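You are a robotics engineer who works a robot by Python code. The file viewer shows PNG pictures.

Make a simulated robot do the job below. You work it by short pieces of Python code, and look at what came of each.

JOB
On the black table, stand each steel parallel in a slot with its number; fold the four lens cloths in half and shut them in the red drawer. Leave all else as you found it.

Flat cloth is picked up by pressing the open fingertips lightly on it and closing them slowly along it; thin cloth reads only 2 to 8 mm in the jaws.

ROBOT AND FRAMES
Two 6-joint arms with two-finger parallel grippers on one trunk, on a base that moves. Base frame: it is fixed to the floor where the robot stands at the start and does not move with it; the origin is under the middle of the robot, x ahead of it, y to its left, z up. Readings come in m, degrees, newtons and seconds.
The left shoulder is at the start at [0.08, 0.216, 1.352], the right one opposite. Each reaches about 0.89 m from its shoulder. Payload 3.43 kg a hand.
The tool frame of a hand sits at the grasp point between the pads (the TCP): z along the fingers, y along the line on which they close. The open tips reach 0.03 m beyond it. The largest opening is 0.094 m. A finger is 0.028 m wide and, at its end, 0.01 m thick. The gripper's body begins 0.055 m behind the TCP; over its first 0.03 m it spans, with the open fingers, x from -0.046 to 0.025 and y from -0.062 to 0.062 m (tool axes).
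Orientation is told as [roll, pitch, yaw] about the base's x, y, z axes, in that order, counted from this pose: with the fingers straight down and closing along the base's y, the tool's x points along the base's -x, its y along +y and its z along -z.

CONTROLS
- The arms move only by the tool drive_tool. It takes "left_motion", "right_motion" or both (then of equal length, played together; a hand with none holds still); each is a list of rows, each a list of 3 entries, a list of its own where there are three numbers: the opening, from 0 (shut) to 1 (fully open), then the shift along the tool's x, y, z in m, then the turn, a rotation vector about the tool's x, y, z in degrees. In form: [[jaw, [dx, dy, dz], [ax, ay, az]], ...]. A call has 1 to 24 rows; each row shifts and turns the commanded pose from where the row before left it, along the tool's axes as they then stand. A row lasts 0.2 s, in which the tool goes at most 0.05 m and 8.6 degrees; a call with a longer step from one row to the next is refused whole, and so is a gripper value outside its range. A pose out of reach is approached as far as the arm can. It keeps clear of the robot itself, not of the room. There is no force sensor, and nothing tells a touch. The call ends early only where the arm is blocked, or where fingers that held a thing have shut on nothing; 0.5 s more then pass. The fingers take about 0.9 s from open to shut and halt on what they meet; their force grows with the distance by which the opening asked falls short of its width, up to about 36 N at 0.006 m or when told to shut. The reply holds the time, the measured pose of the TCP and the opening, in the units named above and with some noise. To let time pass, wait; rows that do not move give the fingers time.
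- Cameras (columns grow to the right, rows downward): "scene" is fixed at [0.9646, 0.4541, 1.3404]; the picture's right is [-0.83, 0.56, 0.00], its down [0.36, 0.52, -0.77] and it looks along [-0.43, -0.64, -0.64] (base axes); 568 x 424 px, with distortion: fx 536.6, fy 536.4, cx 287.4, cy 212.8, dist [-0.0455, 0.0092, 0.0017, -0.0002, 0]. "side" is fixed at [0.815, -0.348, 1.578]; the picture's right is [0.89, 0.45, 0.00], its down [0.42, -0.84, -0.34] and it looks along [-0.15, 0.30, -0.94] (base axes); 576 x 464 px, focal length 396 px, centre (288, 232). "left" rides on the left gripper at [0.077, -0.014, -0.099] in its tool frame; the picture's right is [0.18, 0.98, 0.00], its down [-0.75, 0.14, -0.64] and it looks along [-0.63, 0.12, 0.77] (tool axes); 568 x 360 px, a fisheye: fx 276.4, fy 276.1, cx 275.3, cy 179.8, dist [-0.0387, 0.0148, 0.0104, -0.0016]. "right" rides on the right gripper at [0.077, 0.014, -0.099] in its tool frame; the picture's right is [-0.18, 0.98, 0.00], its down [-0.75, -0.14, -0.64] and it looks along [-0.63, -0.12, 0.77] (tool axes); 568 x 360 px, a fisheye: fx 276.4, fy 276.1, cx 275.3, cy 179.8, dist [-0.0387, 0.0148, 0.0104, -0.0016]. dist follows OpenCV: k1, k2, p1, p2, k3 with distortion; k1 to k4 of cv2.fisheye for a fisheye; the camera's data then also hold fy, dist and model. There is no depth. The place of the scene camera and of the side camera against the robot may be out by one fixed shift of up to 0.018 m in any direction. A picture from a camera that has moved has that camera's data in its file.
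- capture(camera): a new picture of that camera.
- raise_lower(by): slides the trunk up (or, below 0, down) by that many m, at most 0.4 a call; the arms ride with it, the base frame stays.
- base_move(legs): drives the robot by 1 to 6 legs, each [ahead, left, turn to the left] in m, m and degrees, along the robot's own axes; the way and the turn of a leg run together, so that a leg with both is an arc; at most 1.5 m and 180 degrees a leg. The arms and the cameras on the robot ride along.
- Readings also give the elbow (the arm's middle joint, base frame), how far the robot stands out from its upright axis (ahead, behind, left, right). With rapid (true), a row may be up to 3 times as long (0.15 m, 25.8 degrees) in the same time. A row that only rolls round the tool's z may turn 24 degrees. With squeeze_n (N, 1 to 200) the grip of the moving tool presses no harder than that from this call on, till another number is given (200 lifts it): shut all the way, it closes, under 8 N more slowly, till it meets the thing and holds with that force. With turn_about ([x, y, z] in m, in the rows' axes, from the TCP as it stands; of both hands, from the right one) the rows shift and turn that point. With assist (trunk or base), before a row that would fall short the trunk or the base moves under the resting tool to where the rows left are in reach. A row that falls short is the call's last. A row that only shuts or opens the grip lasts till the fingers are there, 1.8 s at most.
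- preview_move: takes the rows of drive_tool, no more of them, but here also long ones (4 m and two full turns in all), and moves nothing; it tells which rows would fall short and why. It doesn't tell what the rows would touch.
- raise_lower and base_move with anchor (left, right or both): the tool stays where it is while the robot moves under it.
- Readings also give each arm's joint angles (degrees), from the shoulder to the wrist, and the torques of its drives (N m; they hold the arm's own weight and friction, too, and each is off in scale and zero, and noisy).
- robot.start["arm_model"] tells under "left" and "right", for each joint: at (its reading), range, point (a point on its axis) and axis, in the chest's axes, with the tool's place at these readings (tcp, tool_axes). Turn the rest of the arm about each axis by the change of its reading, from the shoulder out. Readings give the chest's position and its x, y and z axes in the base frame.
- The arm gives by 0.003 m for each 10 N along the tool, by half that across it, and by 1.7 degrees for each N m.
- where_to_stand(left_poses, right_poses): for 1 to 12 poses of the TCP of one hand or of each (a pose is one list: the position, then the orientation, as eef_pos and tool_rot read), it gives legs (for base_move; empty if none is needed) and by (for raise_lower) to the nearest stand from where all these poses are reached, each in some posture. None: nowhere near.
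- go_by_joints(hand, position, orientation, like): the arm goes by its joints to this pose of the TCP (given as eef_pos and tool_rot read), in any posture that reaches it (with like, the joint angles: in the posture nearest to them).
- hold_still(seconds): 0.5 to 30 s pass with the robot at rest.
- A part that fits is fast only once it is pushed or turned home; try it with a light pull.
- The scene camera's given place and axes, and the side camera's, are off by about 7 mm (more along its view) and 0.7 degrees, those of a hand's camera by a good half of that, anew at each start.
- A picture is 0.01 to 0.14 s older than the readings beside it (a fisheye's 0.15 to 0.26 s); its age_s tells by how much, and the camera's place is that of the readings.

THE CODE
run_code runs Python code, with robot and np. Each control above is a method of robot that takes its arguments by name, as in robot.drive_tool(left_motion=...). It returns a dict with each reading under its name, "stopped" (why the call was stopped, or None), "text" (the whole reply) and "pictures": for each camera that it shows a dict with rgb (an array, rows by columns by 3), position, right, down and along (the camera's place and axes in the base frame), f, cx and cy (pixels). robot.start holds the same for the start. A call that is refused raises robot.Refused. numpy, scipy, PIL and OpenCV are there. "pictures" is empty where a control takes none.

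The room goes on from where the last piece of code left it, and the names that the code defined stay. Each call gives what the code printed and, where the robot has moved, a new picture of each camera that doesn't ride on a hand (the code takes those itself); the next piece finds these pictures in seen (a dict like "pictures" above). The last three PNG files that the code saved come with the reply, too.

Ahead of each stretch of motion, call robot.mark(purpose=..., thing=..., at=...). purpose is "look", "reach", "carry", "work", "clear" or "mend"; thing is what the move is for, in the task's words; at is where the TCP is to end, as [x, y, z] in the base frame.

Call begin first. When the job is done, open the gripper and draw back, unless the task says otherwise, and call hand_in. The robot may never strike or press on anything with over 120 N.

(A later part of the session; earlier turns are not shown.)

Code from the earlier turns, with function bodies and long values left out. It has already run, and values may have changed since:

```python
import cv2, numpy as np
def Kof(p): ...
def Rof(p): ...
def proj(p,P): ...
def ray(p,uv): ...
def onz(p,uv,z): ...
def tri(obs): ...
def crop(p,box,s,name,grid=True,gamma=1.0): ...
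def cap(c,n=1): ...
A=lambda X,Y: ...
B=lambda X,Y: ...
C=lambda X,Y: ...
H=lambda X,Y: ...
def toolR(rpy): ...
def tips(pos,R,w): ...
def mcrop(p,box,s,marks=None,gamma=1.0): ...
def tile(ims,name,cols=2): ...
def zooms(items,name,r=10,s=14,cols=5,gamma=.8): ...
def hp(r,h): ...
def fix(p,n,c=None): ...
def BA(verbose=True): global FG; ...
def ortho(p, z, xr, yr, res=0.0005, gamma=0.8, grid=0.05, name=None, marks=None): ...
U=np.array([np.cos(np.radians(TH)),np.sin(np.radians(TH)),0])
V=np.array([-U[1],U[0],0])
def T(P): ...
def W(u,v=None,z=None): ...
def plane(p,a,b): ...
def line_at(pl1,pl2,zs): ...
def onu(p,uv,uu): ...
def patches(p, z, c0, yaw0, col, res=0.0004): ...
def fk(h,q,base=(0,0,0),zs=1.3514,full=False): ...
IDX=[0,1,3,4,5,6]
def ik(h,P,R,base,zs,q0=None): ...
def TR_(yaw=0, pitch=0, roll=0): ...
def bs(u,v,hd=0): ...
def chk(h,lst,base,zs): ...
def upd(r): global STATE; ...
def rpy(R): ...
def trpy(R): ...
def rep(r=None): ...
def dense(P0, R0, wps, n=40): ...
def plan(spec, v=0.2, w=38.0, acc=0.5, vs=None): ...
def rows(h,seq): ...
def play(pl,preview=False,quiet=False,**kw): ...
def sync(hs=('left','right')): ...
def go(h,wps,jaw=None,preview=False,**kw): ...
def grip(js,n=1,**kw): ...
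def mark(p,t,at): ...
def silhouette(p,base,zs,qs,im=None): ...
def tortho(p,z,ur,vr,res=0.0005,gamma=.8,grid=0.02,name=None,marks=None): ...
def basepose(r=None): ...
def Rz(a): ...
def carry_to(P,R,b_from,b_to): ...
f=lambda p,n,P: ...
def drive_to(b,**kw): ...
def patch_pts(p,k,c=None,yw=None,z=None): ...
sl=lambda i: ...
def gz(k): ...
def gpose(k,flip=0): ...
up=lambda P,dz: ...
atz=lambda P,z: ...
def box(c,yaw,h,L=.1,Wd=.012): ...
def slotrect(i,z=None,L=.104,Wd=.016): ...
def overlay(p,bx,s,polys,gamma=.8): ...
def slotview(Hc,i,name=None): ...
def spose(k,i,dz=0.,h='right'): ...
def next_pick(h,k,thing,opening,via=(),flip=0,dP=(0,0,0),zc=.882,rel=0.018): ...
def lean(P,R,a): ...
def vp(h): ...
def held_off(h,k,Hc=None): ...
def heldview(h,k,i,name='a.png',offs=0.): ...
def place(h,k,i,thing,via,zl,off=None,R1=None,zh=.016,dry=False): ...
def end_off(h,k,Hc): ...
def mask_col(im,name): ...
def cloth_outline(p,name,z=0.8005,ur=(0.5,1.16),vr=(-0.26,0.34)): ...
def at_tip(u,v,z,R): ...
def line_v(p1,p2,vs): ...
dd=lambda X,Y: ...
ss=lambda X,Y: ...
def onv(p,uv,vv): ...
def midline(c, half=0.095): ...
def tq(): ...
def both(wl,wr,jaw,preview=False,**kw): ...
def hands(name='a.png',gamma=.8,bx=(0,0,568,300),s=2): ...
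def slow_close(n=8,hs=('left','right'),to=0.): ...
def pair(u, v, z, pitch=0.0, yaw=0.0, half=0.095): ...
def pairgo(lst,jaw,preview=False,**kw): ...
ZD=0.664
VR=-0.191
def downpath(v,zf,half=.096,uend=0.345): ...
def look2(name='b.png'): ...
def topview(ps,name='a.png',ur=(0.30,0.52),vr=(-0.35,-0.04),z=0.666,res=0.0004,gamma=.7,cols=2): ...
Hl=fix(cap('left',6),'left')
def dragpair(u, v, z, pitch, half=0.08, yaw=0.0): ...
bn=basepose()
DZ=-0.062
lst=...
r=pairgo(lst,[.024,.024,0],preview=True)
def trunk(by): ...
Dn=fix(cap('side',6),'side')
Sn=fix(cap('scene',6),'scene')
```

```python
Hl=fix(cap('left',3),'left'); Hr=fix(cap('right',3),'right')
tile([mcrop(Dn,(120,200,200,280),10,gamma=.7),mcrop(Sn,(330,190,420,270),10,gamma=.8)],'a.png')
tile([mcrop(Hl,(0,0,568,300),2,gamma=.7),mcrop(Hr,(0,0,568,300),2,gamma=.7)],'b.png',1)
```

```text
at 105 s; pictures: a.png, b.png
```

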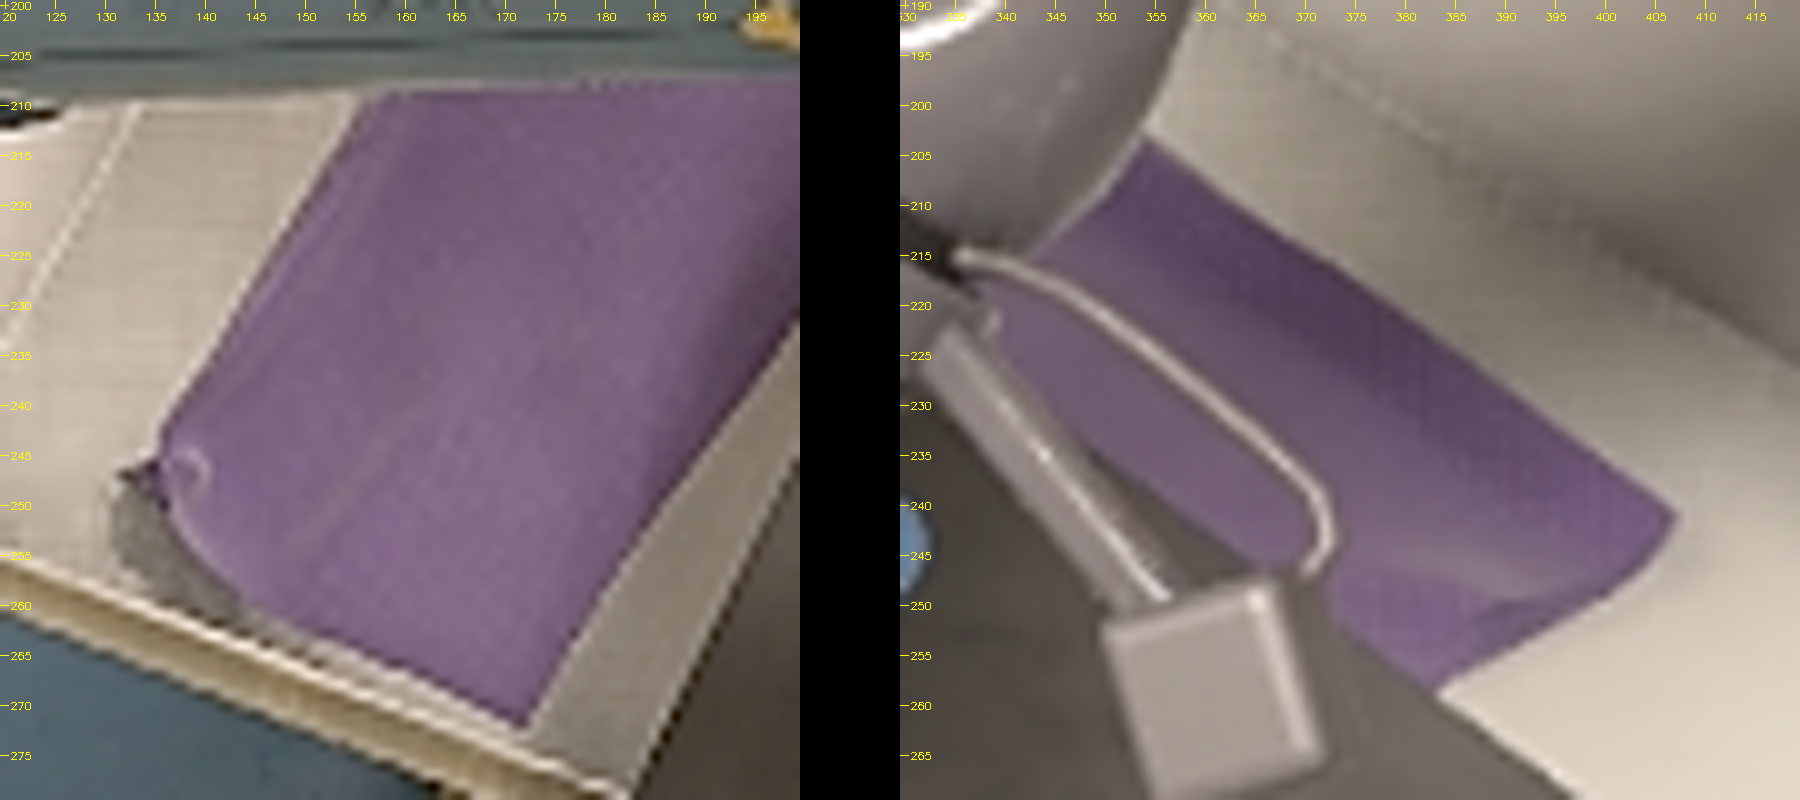

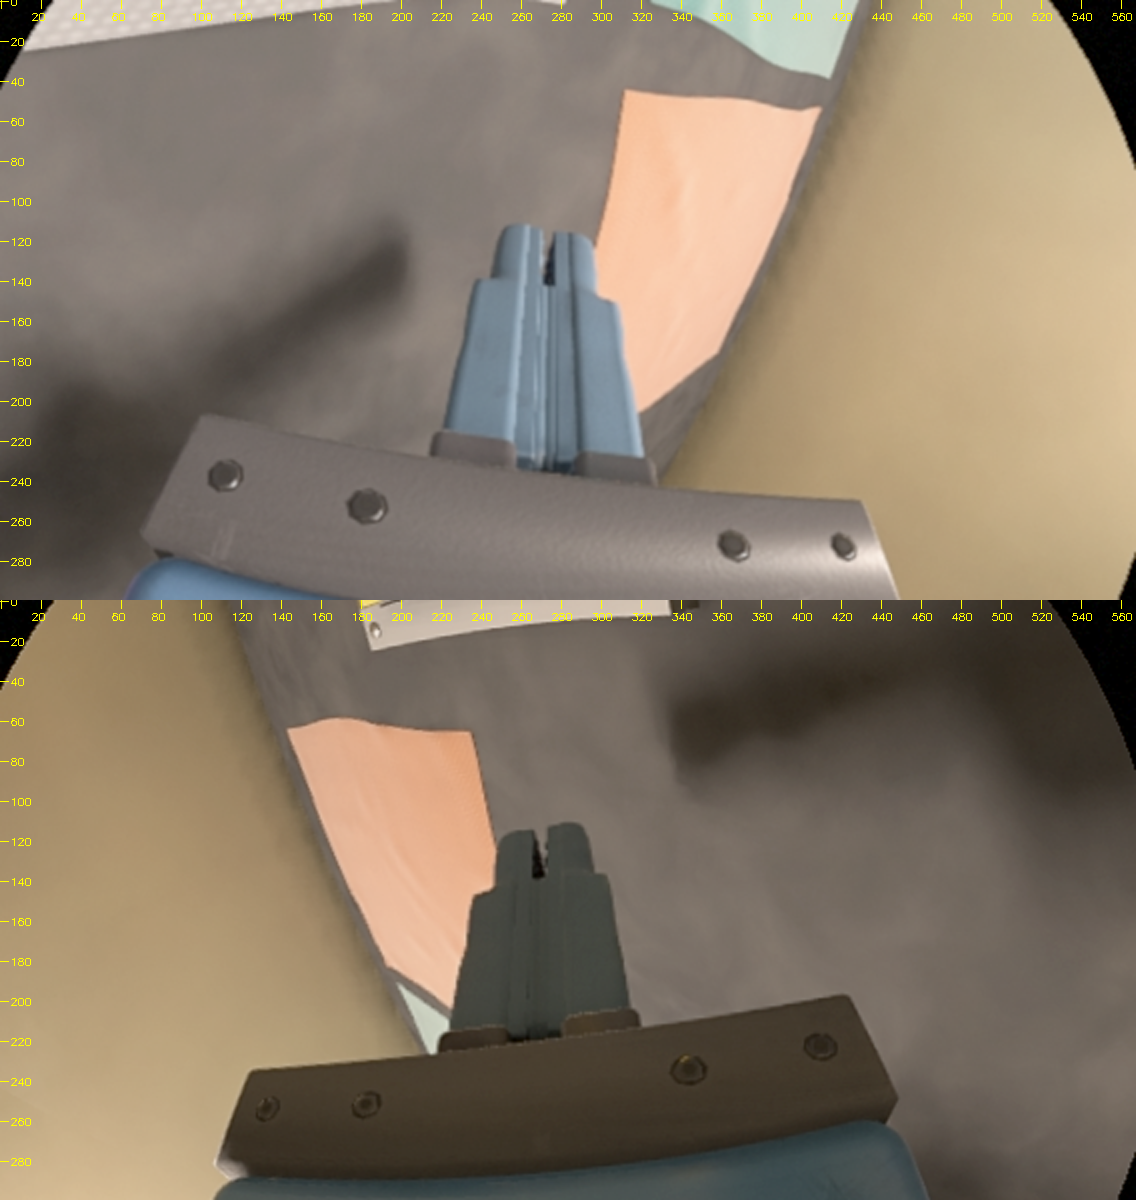

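```python
VO=-0.091
lst=[(dragpair(0.866,VO,0.818,45,.095),.012),(dragpair(0.868,VO,0.7997,45,.095),0)]
r=pairgo(lst,.002,preview=True); assert 'every row' in r['text']
pairgo(lst,.002,vs=[.15,.03]); print(tq())
Hl,Hr=hands()
```

```text
5 rows: every row is in reach
t 107.5 stopped None base [ 0.054  -0.1248] 0.15 chest z 1.2895
  left [0.8524 0.0041 0.83  ] [ 45.2   0.  -89.6] w 0.0013 q [ -9.  43.  40. -10. -38. -76.] err mm [-1.1  0.1  3.1]
  right [ 0.8536 -0.1851  0.8306] [-45.2   0.2  90. ] w 0.0016 q [-15.  48.  29. -19. -35. -64.] err mm [0.1 0.9 3.7]
{'left': array([17.3 ,  6.22]), 'right': array([27.46,  5.46])}
at 107 s; pictures: scene, side, a.png
```

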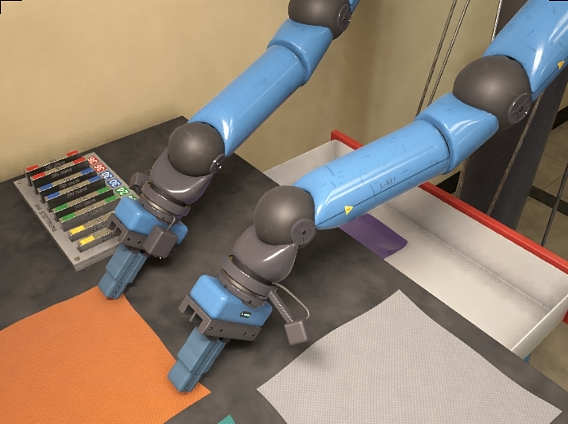

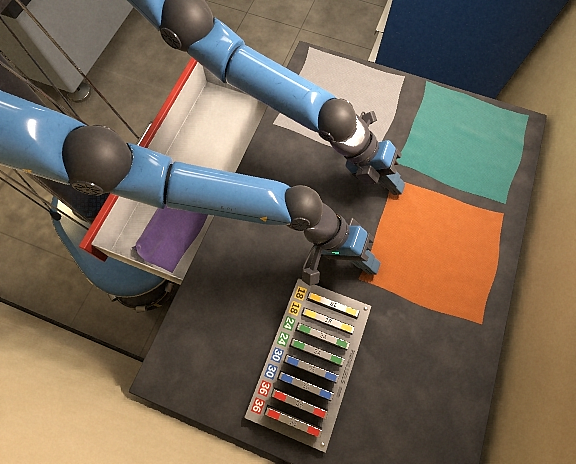

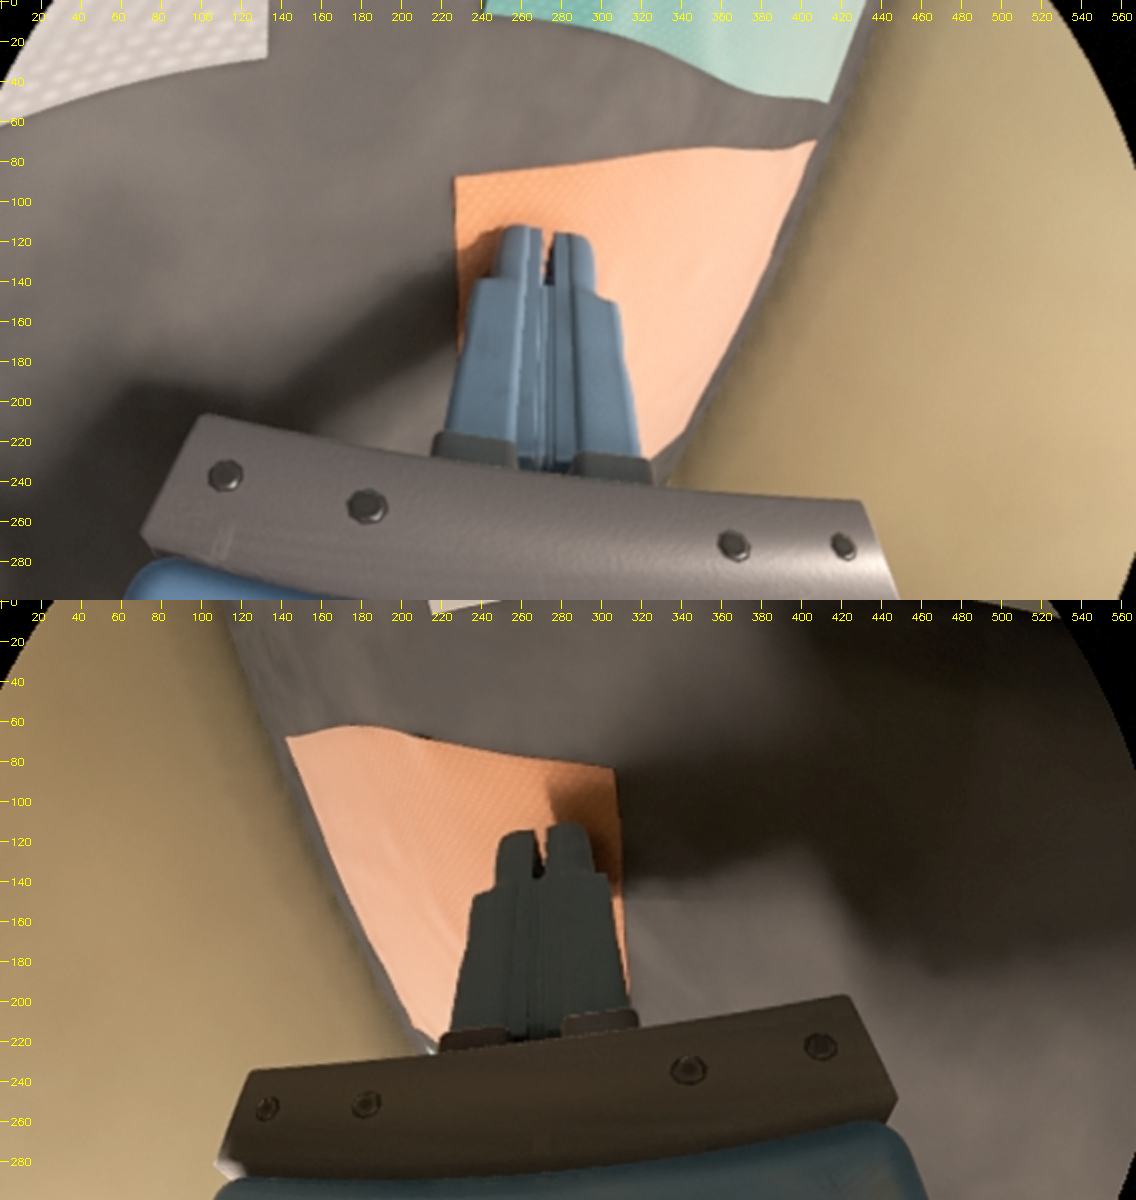

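```python
def dragpair(u,v,z,pitch,half=.095,yaw=0.):
    out=[]
    for s in(1,-1):
        R=Rz(yaw)@TR_(-90*s,pitch); edge=W(u,v,z)+Rz(yaw)@V*s*half
        ydown=R[:,1]*(-np.sign(R[:,1]@(Rz(yaw)@U)))
        out.append((edge-ydown*0.0115-R[:,2]*.030,R))
    return out
mark('work','lens cloth (orange)',dragpair(0.565,VO,0.80,22)[0][0])
pairgo([(dragpair(0.863,VO,0.7993,45),0),(dragpair(0.80,VO,0.7995,42),0)],.002,v=.06,acc=.25); print(tq())
Hl,Hr=hands()
```

```text
t 109.0 stopped None base [ 0.054  -0.1248] 0.15 chest z 1.2894
  left [0.788  0.0036 0.8298] [ 41.9  -0.1 -89.8] w 0.0016 q [-10.  29.  66.  -8. -54. -78.] err mm [-0.5 -0.4  0.3]
  right [ 0.7877 -0.1857  0.8301] [-42.    0.   90.3] w 0.0018 q [-16.  32.  61. -14. -53. -70.] err mm [-0.8  0.3  0.6]
{'left': array([17.06,  7.44]), 'right': array([25.29,  7.14])}
at 109 s; pictures: scene, side, a.png
```

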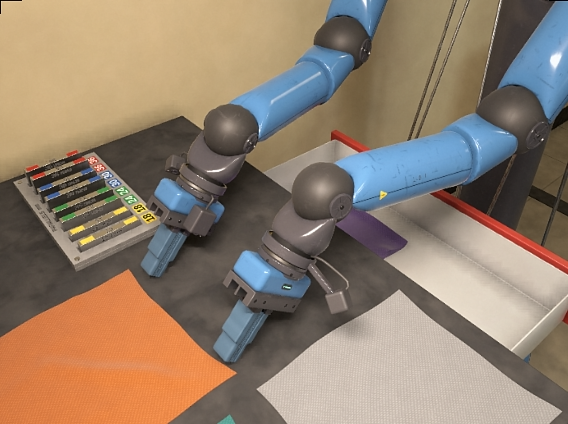

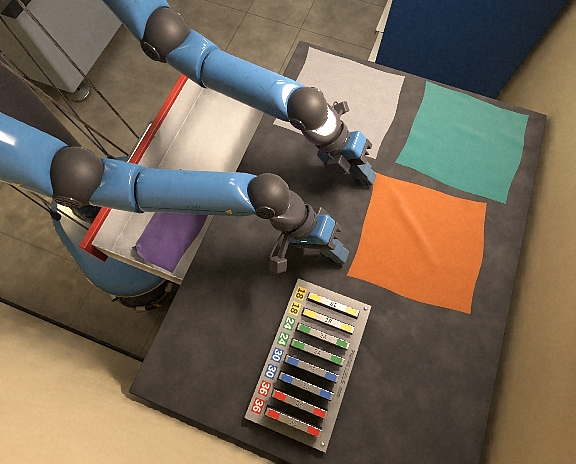

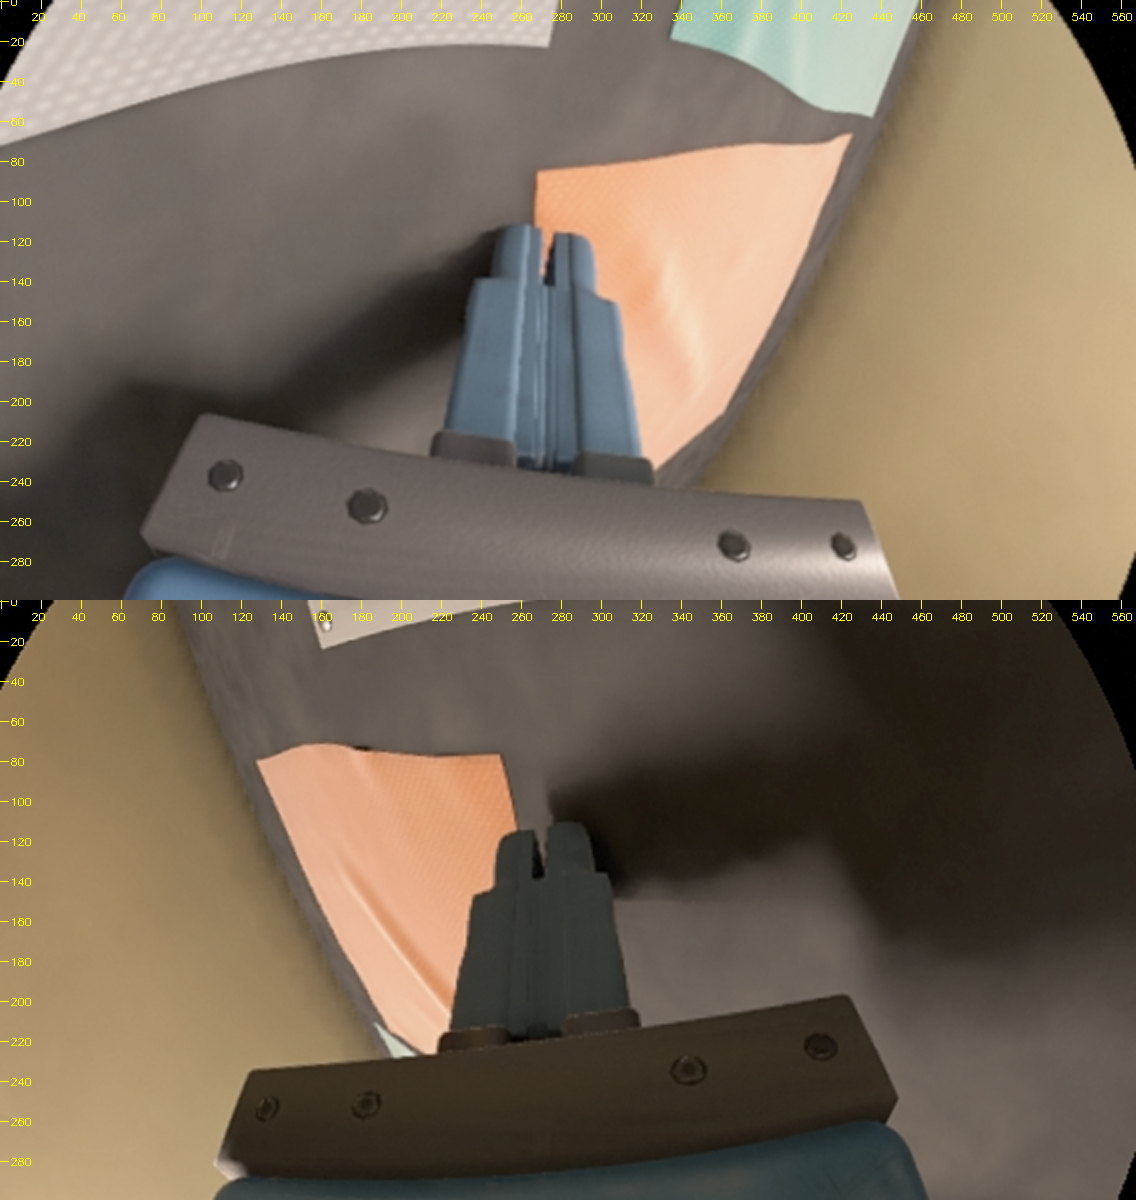

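```python
rep()
Dn=fix(cap('side',5),'side'); Sn=fix(cap('scene',5),'scene')
c,a=cloth_outline(Dn,'orange'); K4={'FR':(-1,-1),'FL':(-1,1),'BL':(1,1),'BR':(1,-1)}
ko={q:c[np.argmax(c@np.array(d))] for q,d in K4.items()}; print(a,ko)
tile([tortho(p,0.8005,(0.76,1.12),(-0.27,0.09),0.0005,grid=.05) for p in(Dn,Sn)],'a.png')
def hempair(u,v,z,pitch,half,yaw=0.):
    # fingers close along the hem; the lower edge of their tips is at (u,v+-half,z)
    out=[]
    for s in(1,-1):
        R=Rz(yaw)@TR_(0,pitch); edge=W(u,v,z)+Rz(yaw)@V*s*half
        out.append((edge-R[:,0]*0.0135-R[:,2]*.030,R))
    return out
bn=basepose()
for pt in(32,36,40):
    pr=hempair(0.843,-0.092,0.80,pt,.075,0); print(pt,[(round(e,4),np.round(q[IDX])) for q,e in[ik(h,*p,bn,1.2894) for h,p in zip(('left','right'),pr)]])
```

```text
t 109.0 stopped None base [ 0.054  -0.1248] 0.15 chest z 1.2894
  left [0.788  0.0036 0.8298] [ 41.9  -0.1 -89.8] w 0.0016 q [-10.  29.  66.  -8. -54. -78.] err mm [-0.5 -0.4  0.3]
  right [ 0.7877 -0.1857  0.8301] [-42.    0.   90.3] w 0.0018 q [-16.  32.  61. -14. -53. -70.] err mm [-0.8  0.3  0.6]
0.060896 {'FR': array([ 0.827, -0.212]), 'FL': array([0.818, 0.029]), 'BL': array([1.057, 0.046]), 'BR': array([ 1.077, -0.199])}
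32 [(np.float64(0.0), array([-10.,  49.,  33.,  -7., -52.,  13.])), (np.float64(0.0009), array([-16.,  60.,  12., -13., -42.,  23.]))]
36 [(np.float64(0.0), array([-11.,  45.,  41.,  -8., -50.,  14.])), (np.float64(0.0), array([-16.,  51.,  30., -13., -46.,  23.]))]
40 [(np.float64(0.0), array([-11.,  41.,  45.,  -9., -48.,  14.])), (np.float64(0.0), array([-17.,  46.,  37., -15., -45.,  24.]))]
at 109 s; pictures: a.png
```

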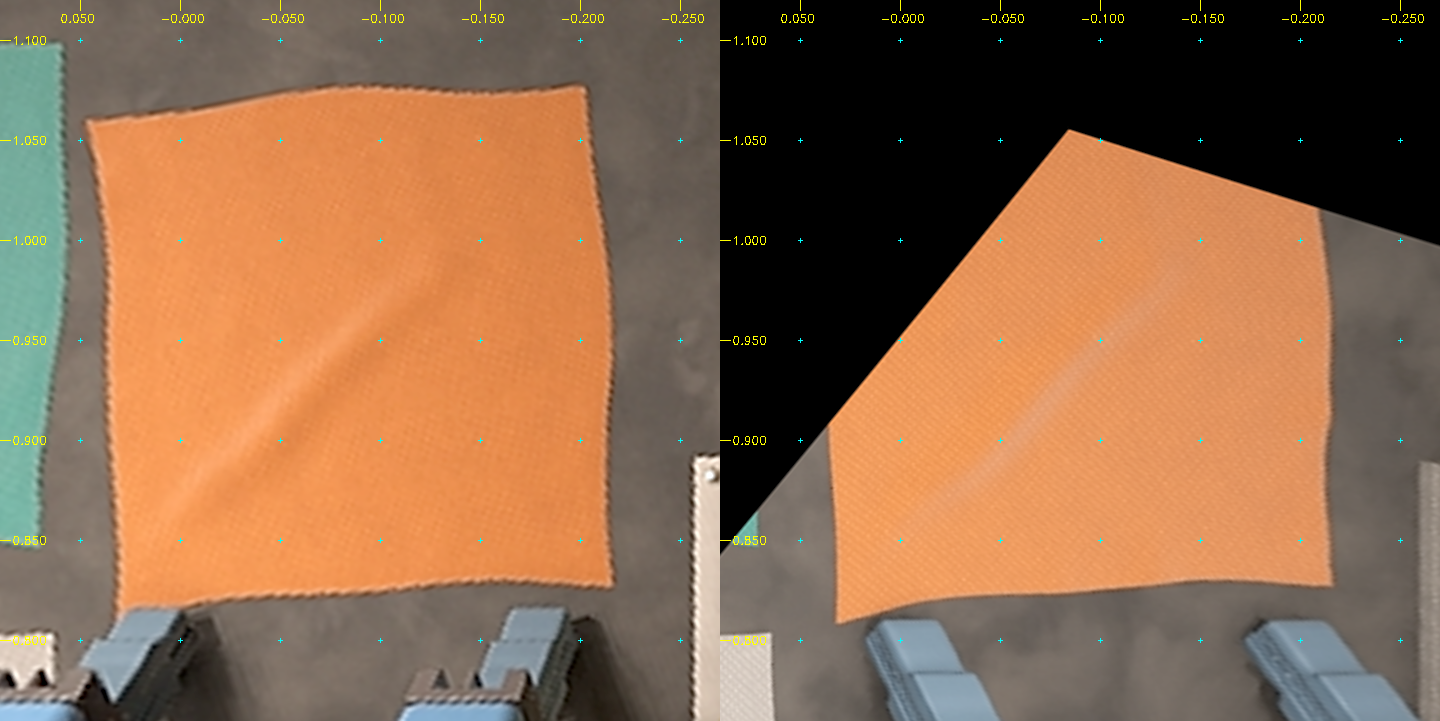

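```python
VO=-0.092; YO=3.5; PT=38
h0=dragpair(0.80,-0.091,0.826,42)
lst=[(h0,.012),(hempair(0.838,VO,0.824,PT,.086,YO),.012),(hempair(0.841,VO,0.7999,PT,.086,YO),0)]
r=pairgo(lst,[.002,.055,.055],vs=[.1,None,.03],w=42,preview=True); assert 'every row' in r['text']
mark('mend','lens cloth (orange)',lst[-1][0][0][0])
pairgo(lst,[.002,.055,.055],vs=[.1,None,.03],w=42); print(tq())
Hl,Hr=hands()
```

```text
18 rows: every row is in reach
t 112.9 stopped None base [ 0.054  -0.1248] 0.15 chest z 1.2896
  left [ 0.827  -0.0066  0.8331] [  0.  -38.3   3.9] w 0.0546 q [-11.  41.  48. -11. -52.  18.] err mm [-0.9  0.   1.2]
  right [ 0.8381 -0.1776  0.8338] [ -0.1 -38.3   3.8] w 0.0548 q [-15.  47.  36. -10. -46.  16.] err mm [-0.4  0.7  1.9]
{'left': array([18.17,  5.92]), 'right': array([28.26,  6.36])}
at 113 s; pictures: scene, side, a.png
```

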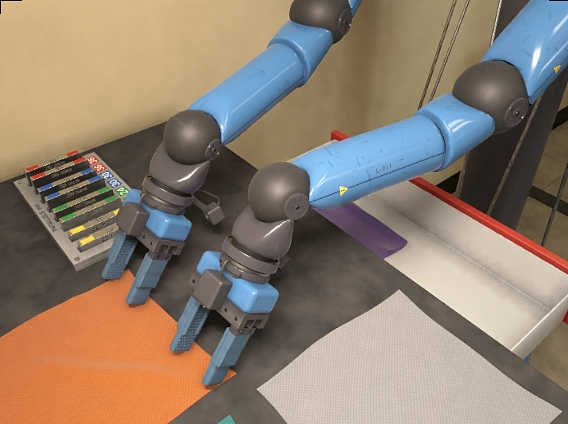

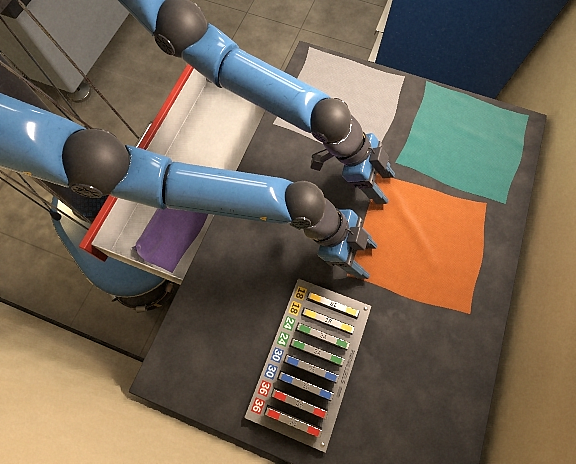

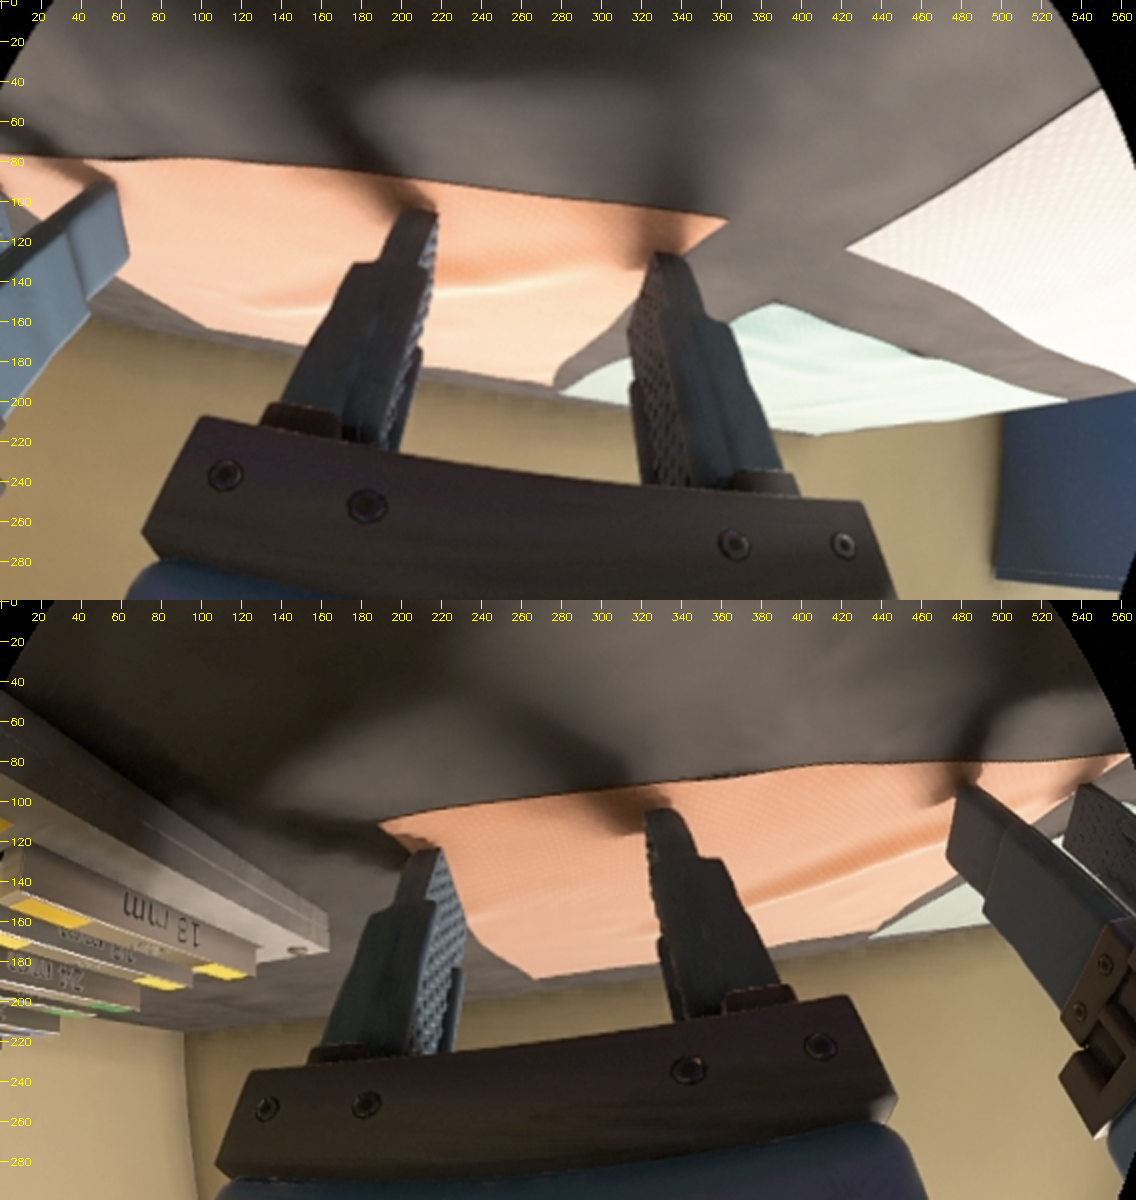

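```python
def ramp(p0,p1,j0,j1,n,hold=2):
    pl={}
    for i,h in enumerate(('left','right')):
        pl[h]=[(p0[i][0]+(p1[i][0]-p0[i][0])*t,p1[i][1],j0+(j1-j0)*t) for t in np.arange(1,n+1)/n]
    return pl
mark('work','lens cloth (orange)',hempair(0.565,VO,0.80,25,.074)[0][0])
pl=ramp(hempair(0.841,VO,0.7999,PT,.086,YO),hempair(0.841,VO,0.7997,PT,.073,YO),.055,0,12)
r=play(pl,preview=True); assert 'every row' in r['text']
play(pl); print(tq())
Hl,Hr=hands()
```

```text
12 rows: every row is in reach
t 115.6 stopped None base [ 0.0541 -0.1249] 0.15 chest z 1.2894
  left [ 0.8279 -0.0191  0.8332] [  0.  -38.3   3.9] w 0.002 q [-12.  42.  46. -12. -51.  20.] err mm [-0.9  0.5  1.5]
  right [ 0.8375 -0.1662  0.8336] [ -0.4 -38.3   3.6] w 0.0022 q [-16.  48.  34. -12. -45.  18.] err mm [-0.1 -0.9  1.9]
{'left': array([17.85,  6.94]), 'right': array([26.62,  5.63])}
at 116 s; pictures: scene, side, a.png
```

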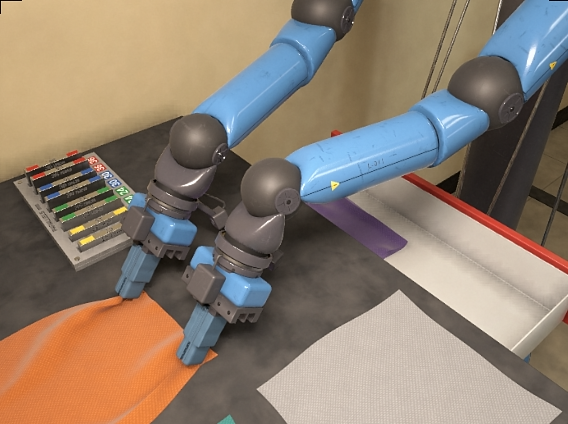

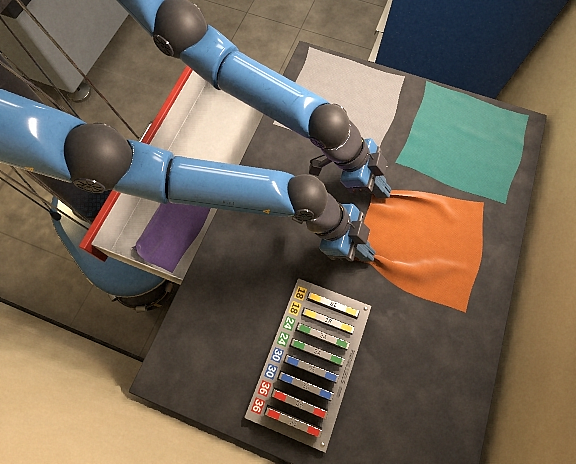

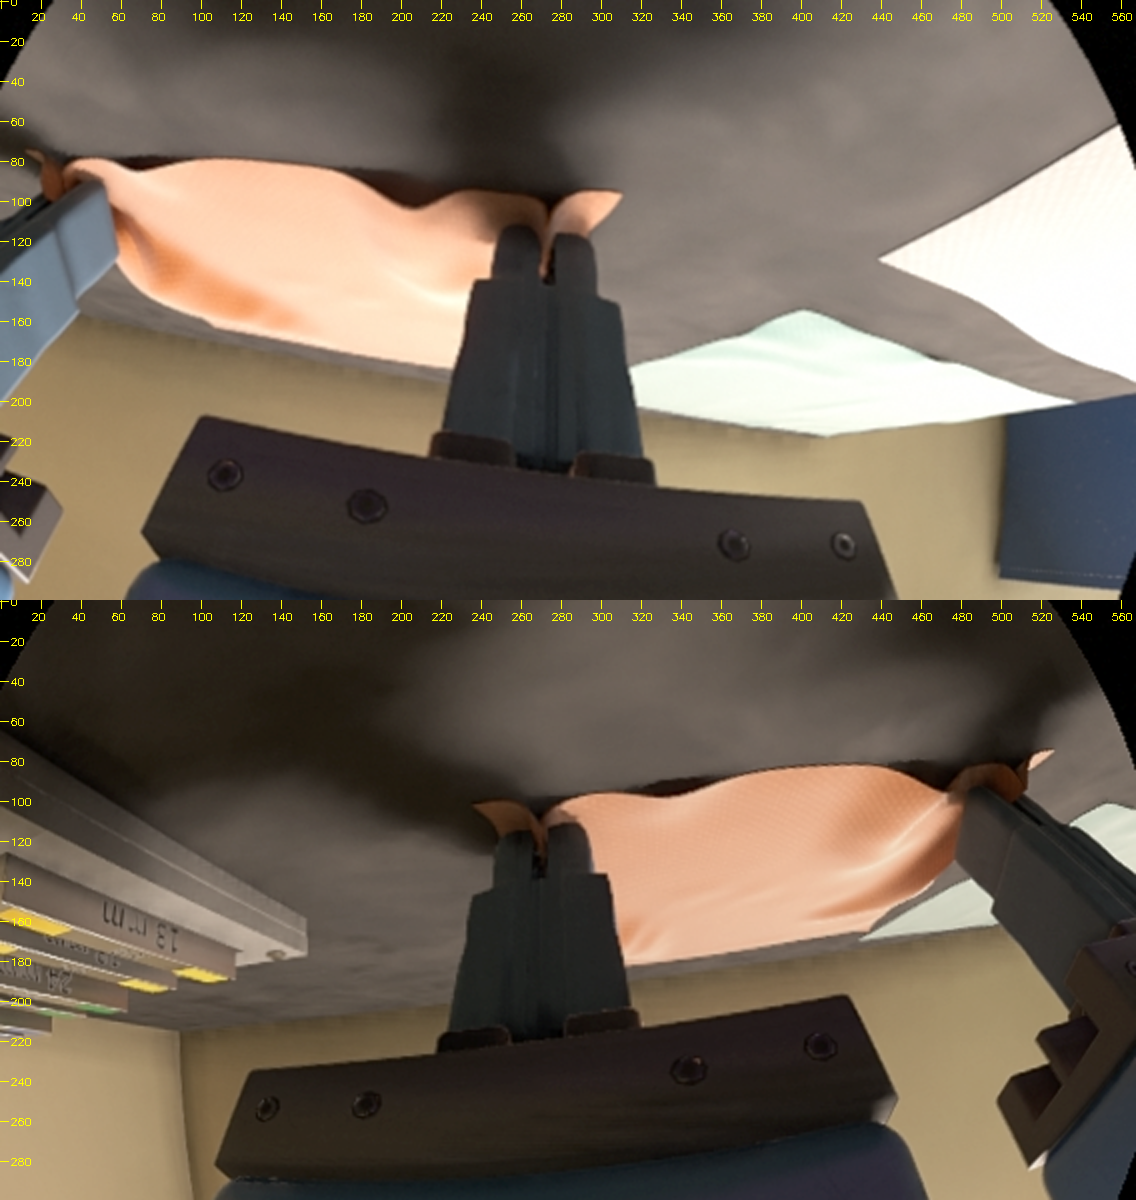

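```python
def drag_front(u0,v0,y0,pt0,half0,v1,u1=0.582,half1=.079):
    lst=[(hempair(u0-.012,v0,0.809,pt0,half0+.002,y0),.008),(hempair(u1+.015,v1,0.809,28,half1,0),.01),(hempair(u1,v1,0.8003,27,half1,0),0)]
    r=pairgo(lst,0,vs=[.05,.13,.04],acc=.25,preview=True); assert 'every row' in r['text']
    pairgo(lst,0,vs=[.05,.13,.04],acc=.25)
drag_front(0.841,VO,YO,PT,.073,-0.095)
Hl,Hr=hands()
```

```text
14 rows: every row is in reach
t 118.9 stopped None base [ 0.0541 -0.1248] 0.15 chest z 1.2896
  left [ 0.58   -0.0168  0.8345] [ -0.  -27.5   0.4] w 0.002 q [-17.   4. 108.  -8. -86.  16.] err mm [-0.4 -0.8  1.3]
  right [ 0.5809 -0.1732  0.8351] [ -0.3 -27.5   0.1] w 0.0022 q [-25.   7. 104. -12. -86.  24.] err mm [0.5 0.8 1.9]
at 119 s; pictures: scene, side, a.png
```

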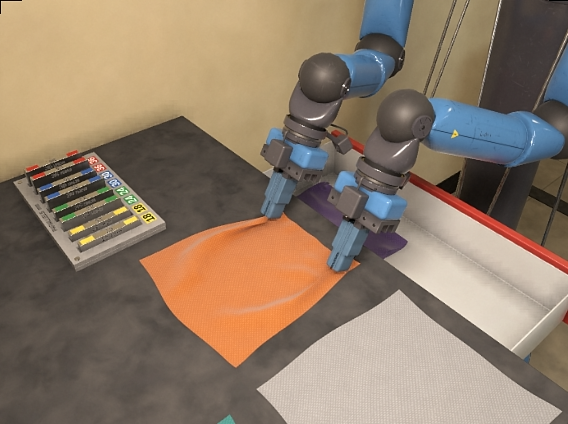

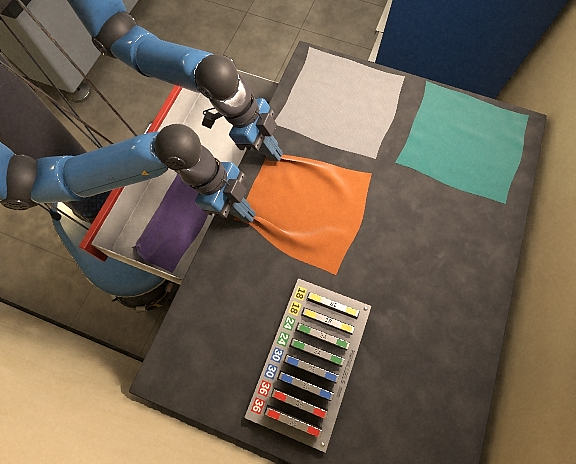

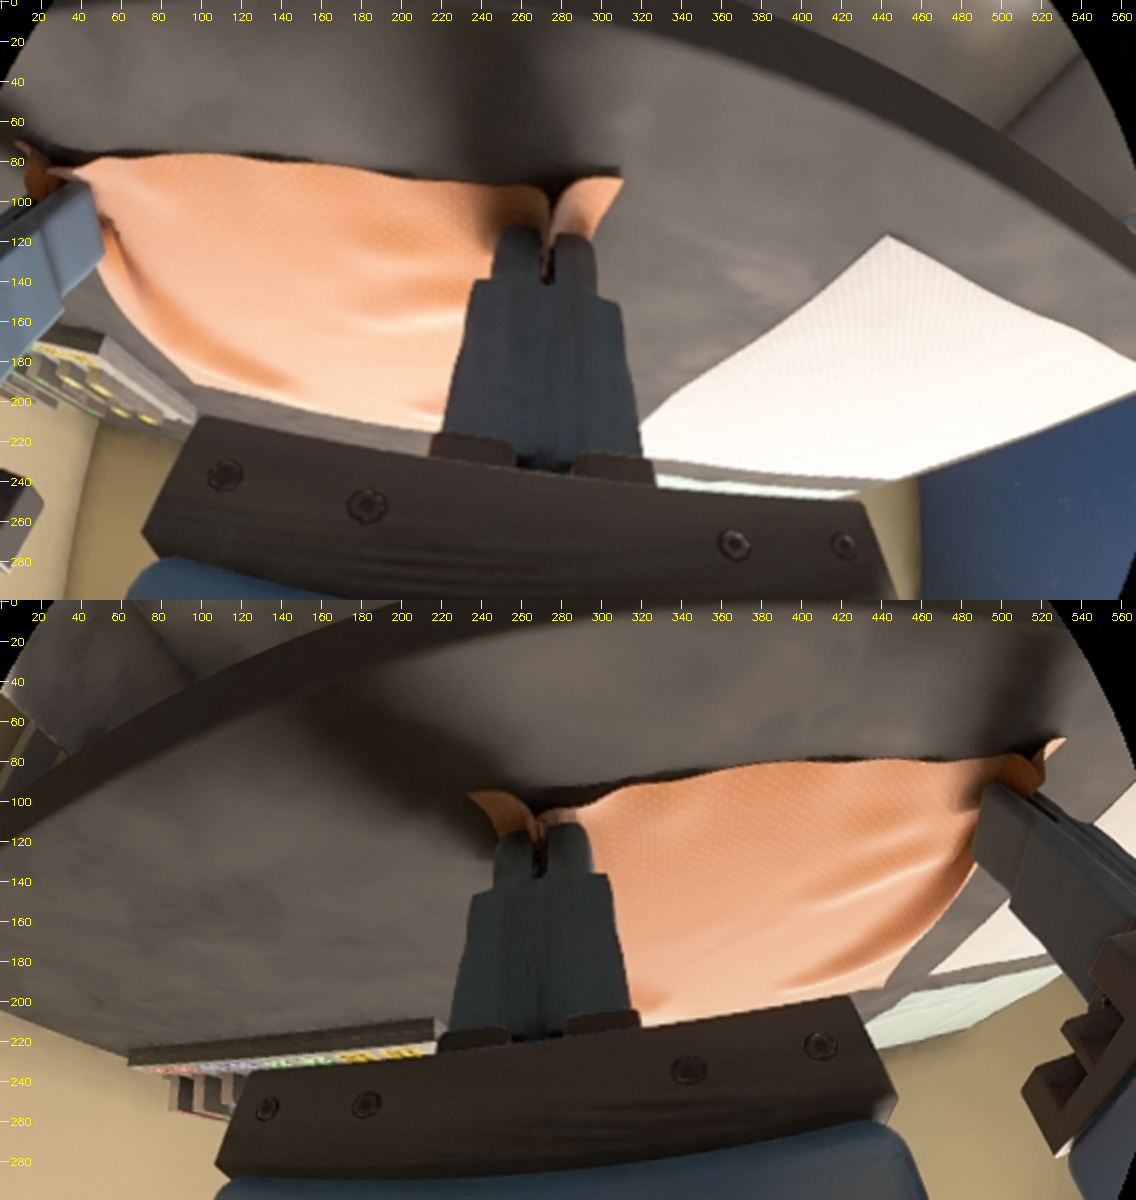

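```python
def smooth_and_hover(v1,u1=0.582,half1=.079):
    pl=ramp(hempair(u1,v1,0.8003,27,half1,0),hempair(u1,v1,0.8003,27,half1+.023,0),0,.05,9)
    play(pl,quiet=True)
    lst=[(hempair(u1+.005,v1,0.83,26,half1+.023,0),.015),(pair(u1+.108,v1,0.835,0,0,.095),0)]
    r=pairgo(lst,.05,vs=[.1,None],w=42,preview=True); assert 'every row' in r['text']
    mark('reach',THING,pair(u1+.108,v1,0.80,0,0,.095)[0][0])
    pairgo(lst,.05,vs=[.1,None],w=42)
THING='lens cloth (orange)'
smooth_and_hover(-0.095)
Hl,Hr=hands('b.png'); Dn=fix(cap('side',4),'side'); Sn=fix(cap('scene',4),'scene')
tile([tortho(p,0.8005,(0.53,0.85),(-0.26,0.07),0.0005,grid=.05) for p in(Dn,Sn,Hl,Hr)],'a.png')
```

```text
14 rows: every row is in reach
t 124.5 stopped None base [ 0.054  -0.1248] 0.15 chest z 1.2894
  left [ 0.6891 -0.0003  0.8649] [  0.   0. -90.] w 0.0502 q [  -9.   38.   67.    0. -105.  -81.] err mm [-0.9 -0.3 -0.1]
  right [ 0.6897 -0.1895  0.865 ] [ 0.  0. 90.] w 0.0502 q [ -15.   40.   63.    0. -103.  -75.] err mm [-0.3  0.5  0. ]
at 124 s; pictures: scene, side, b.png, a.png
```

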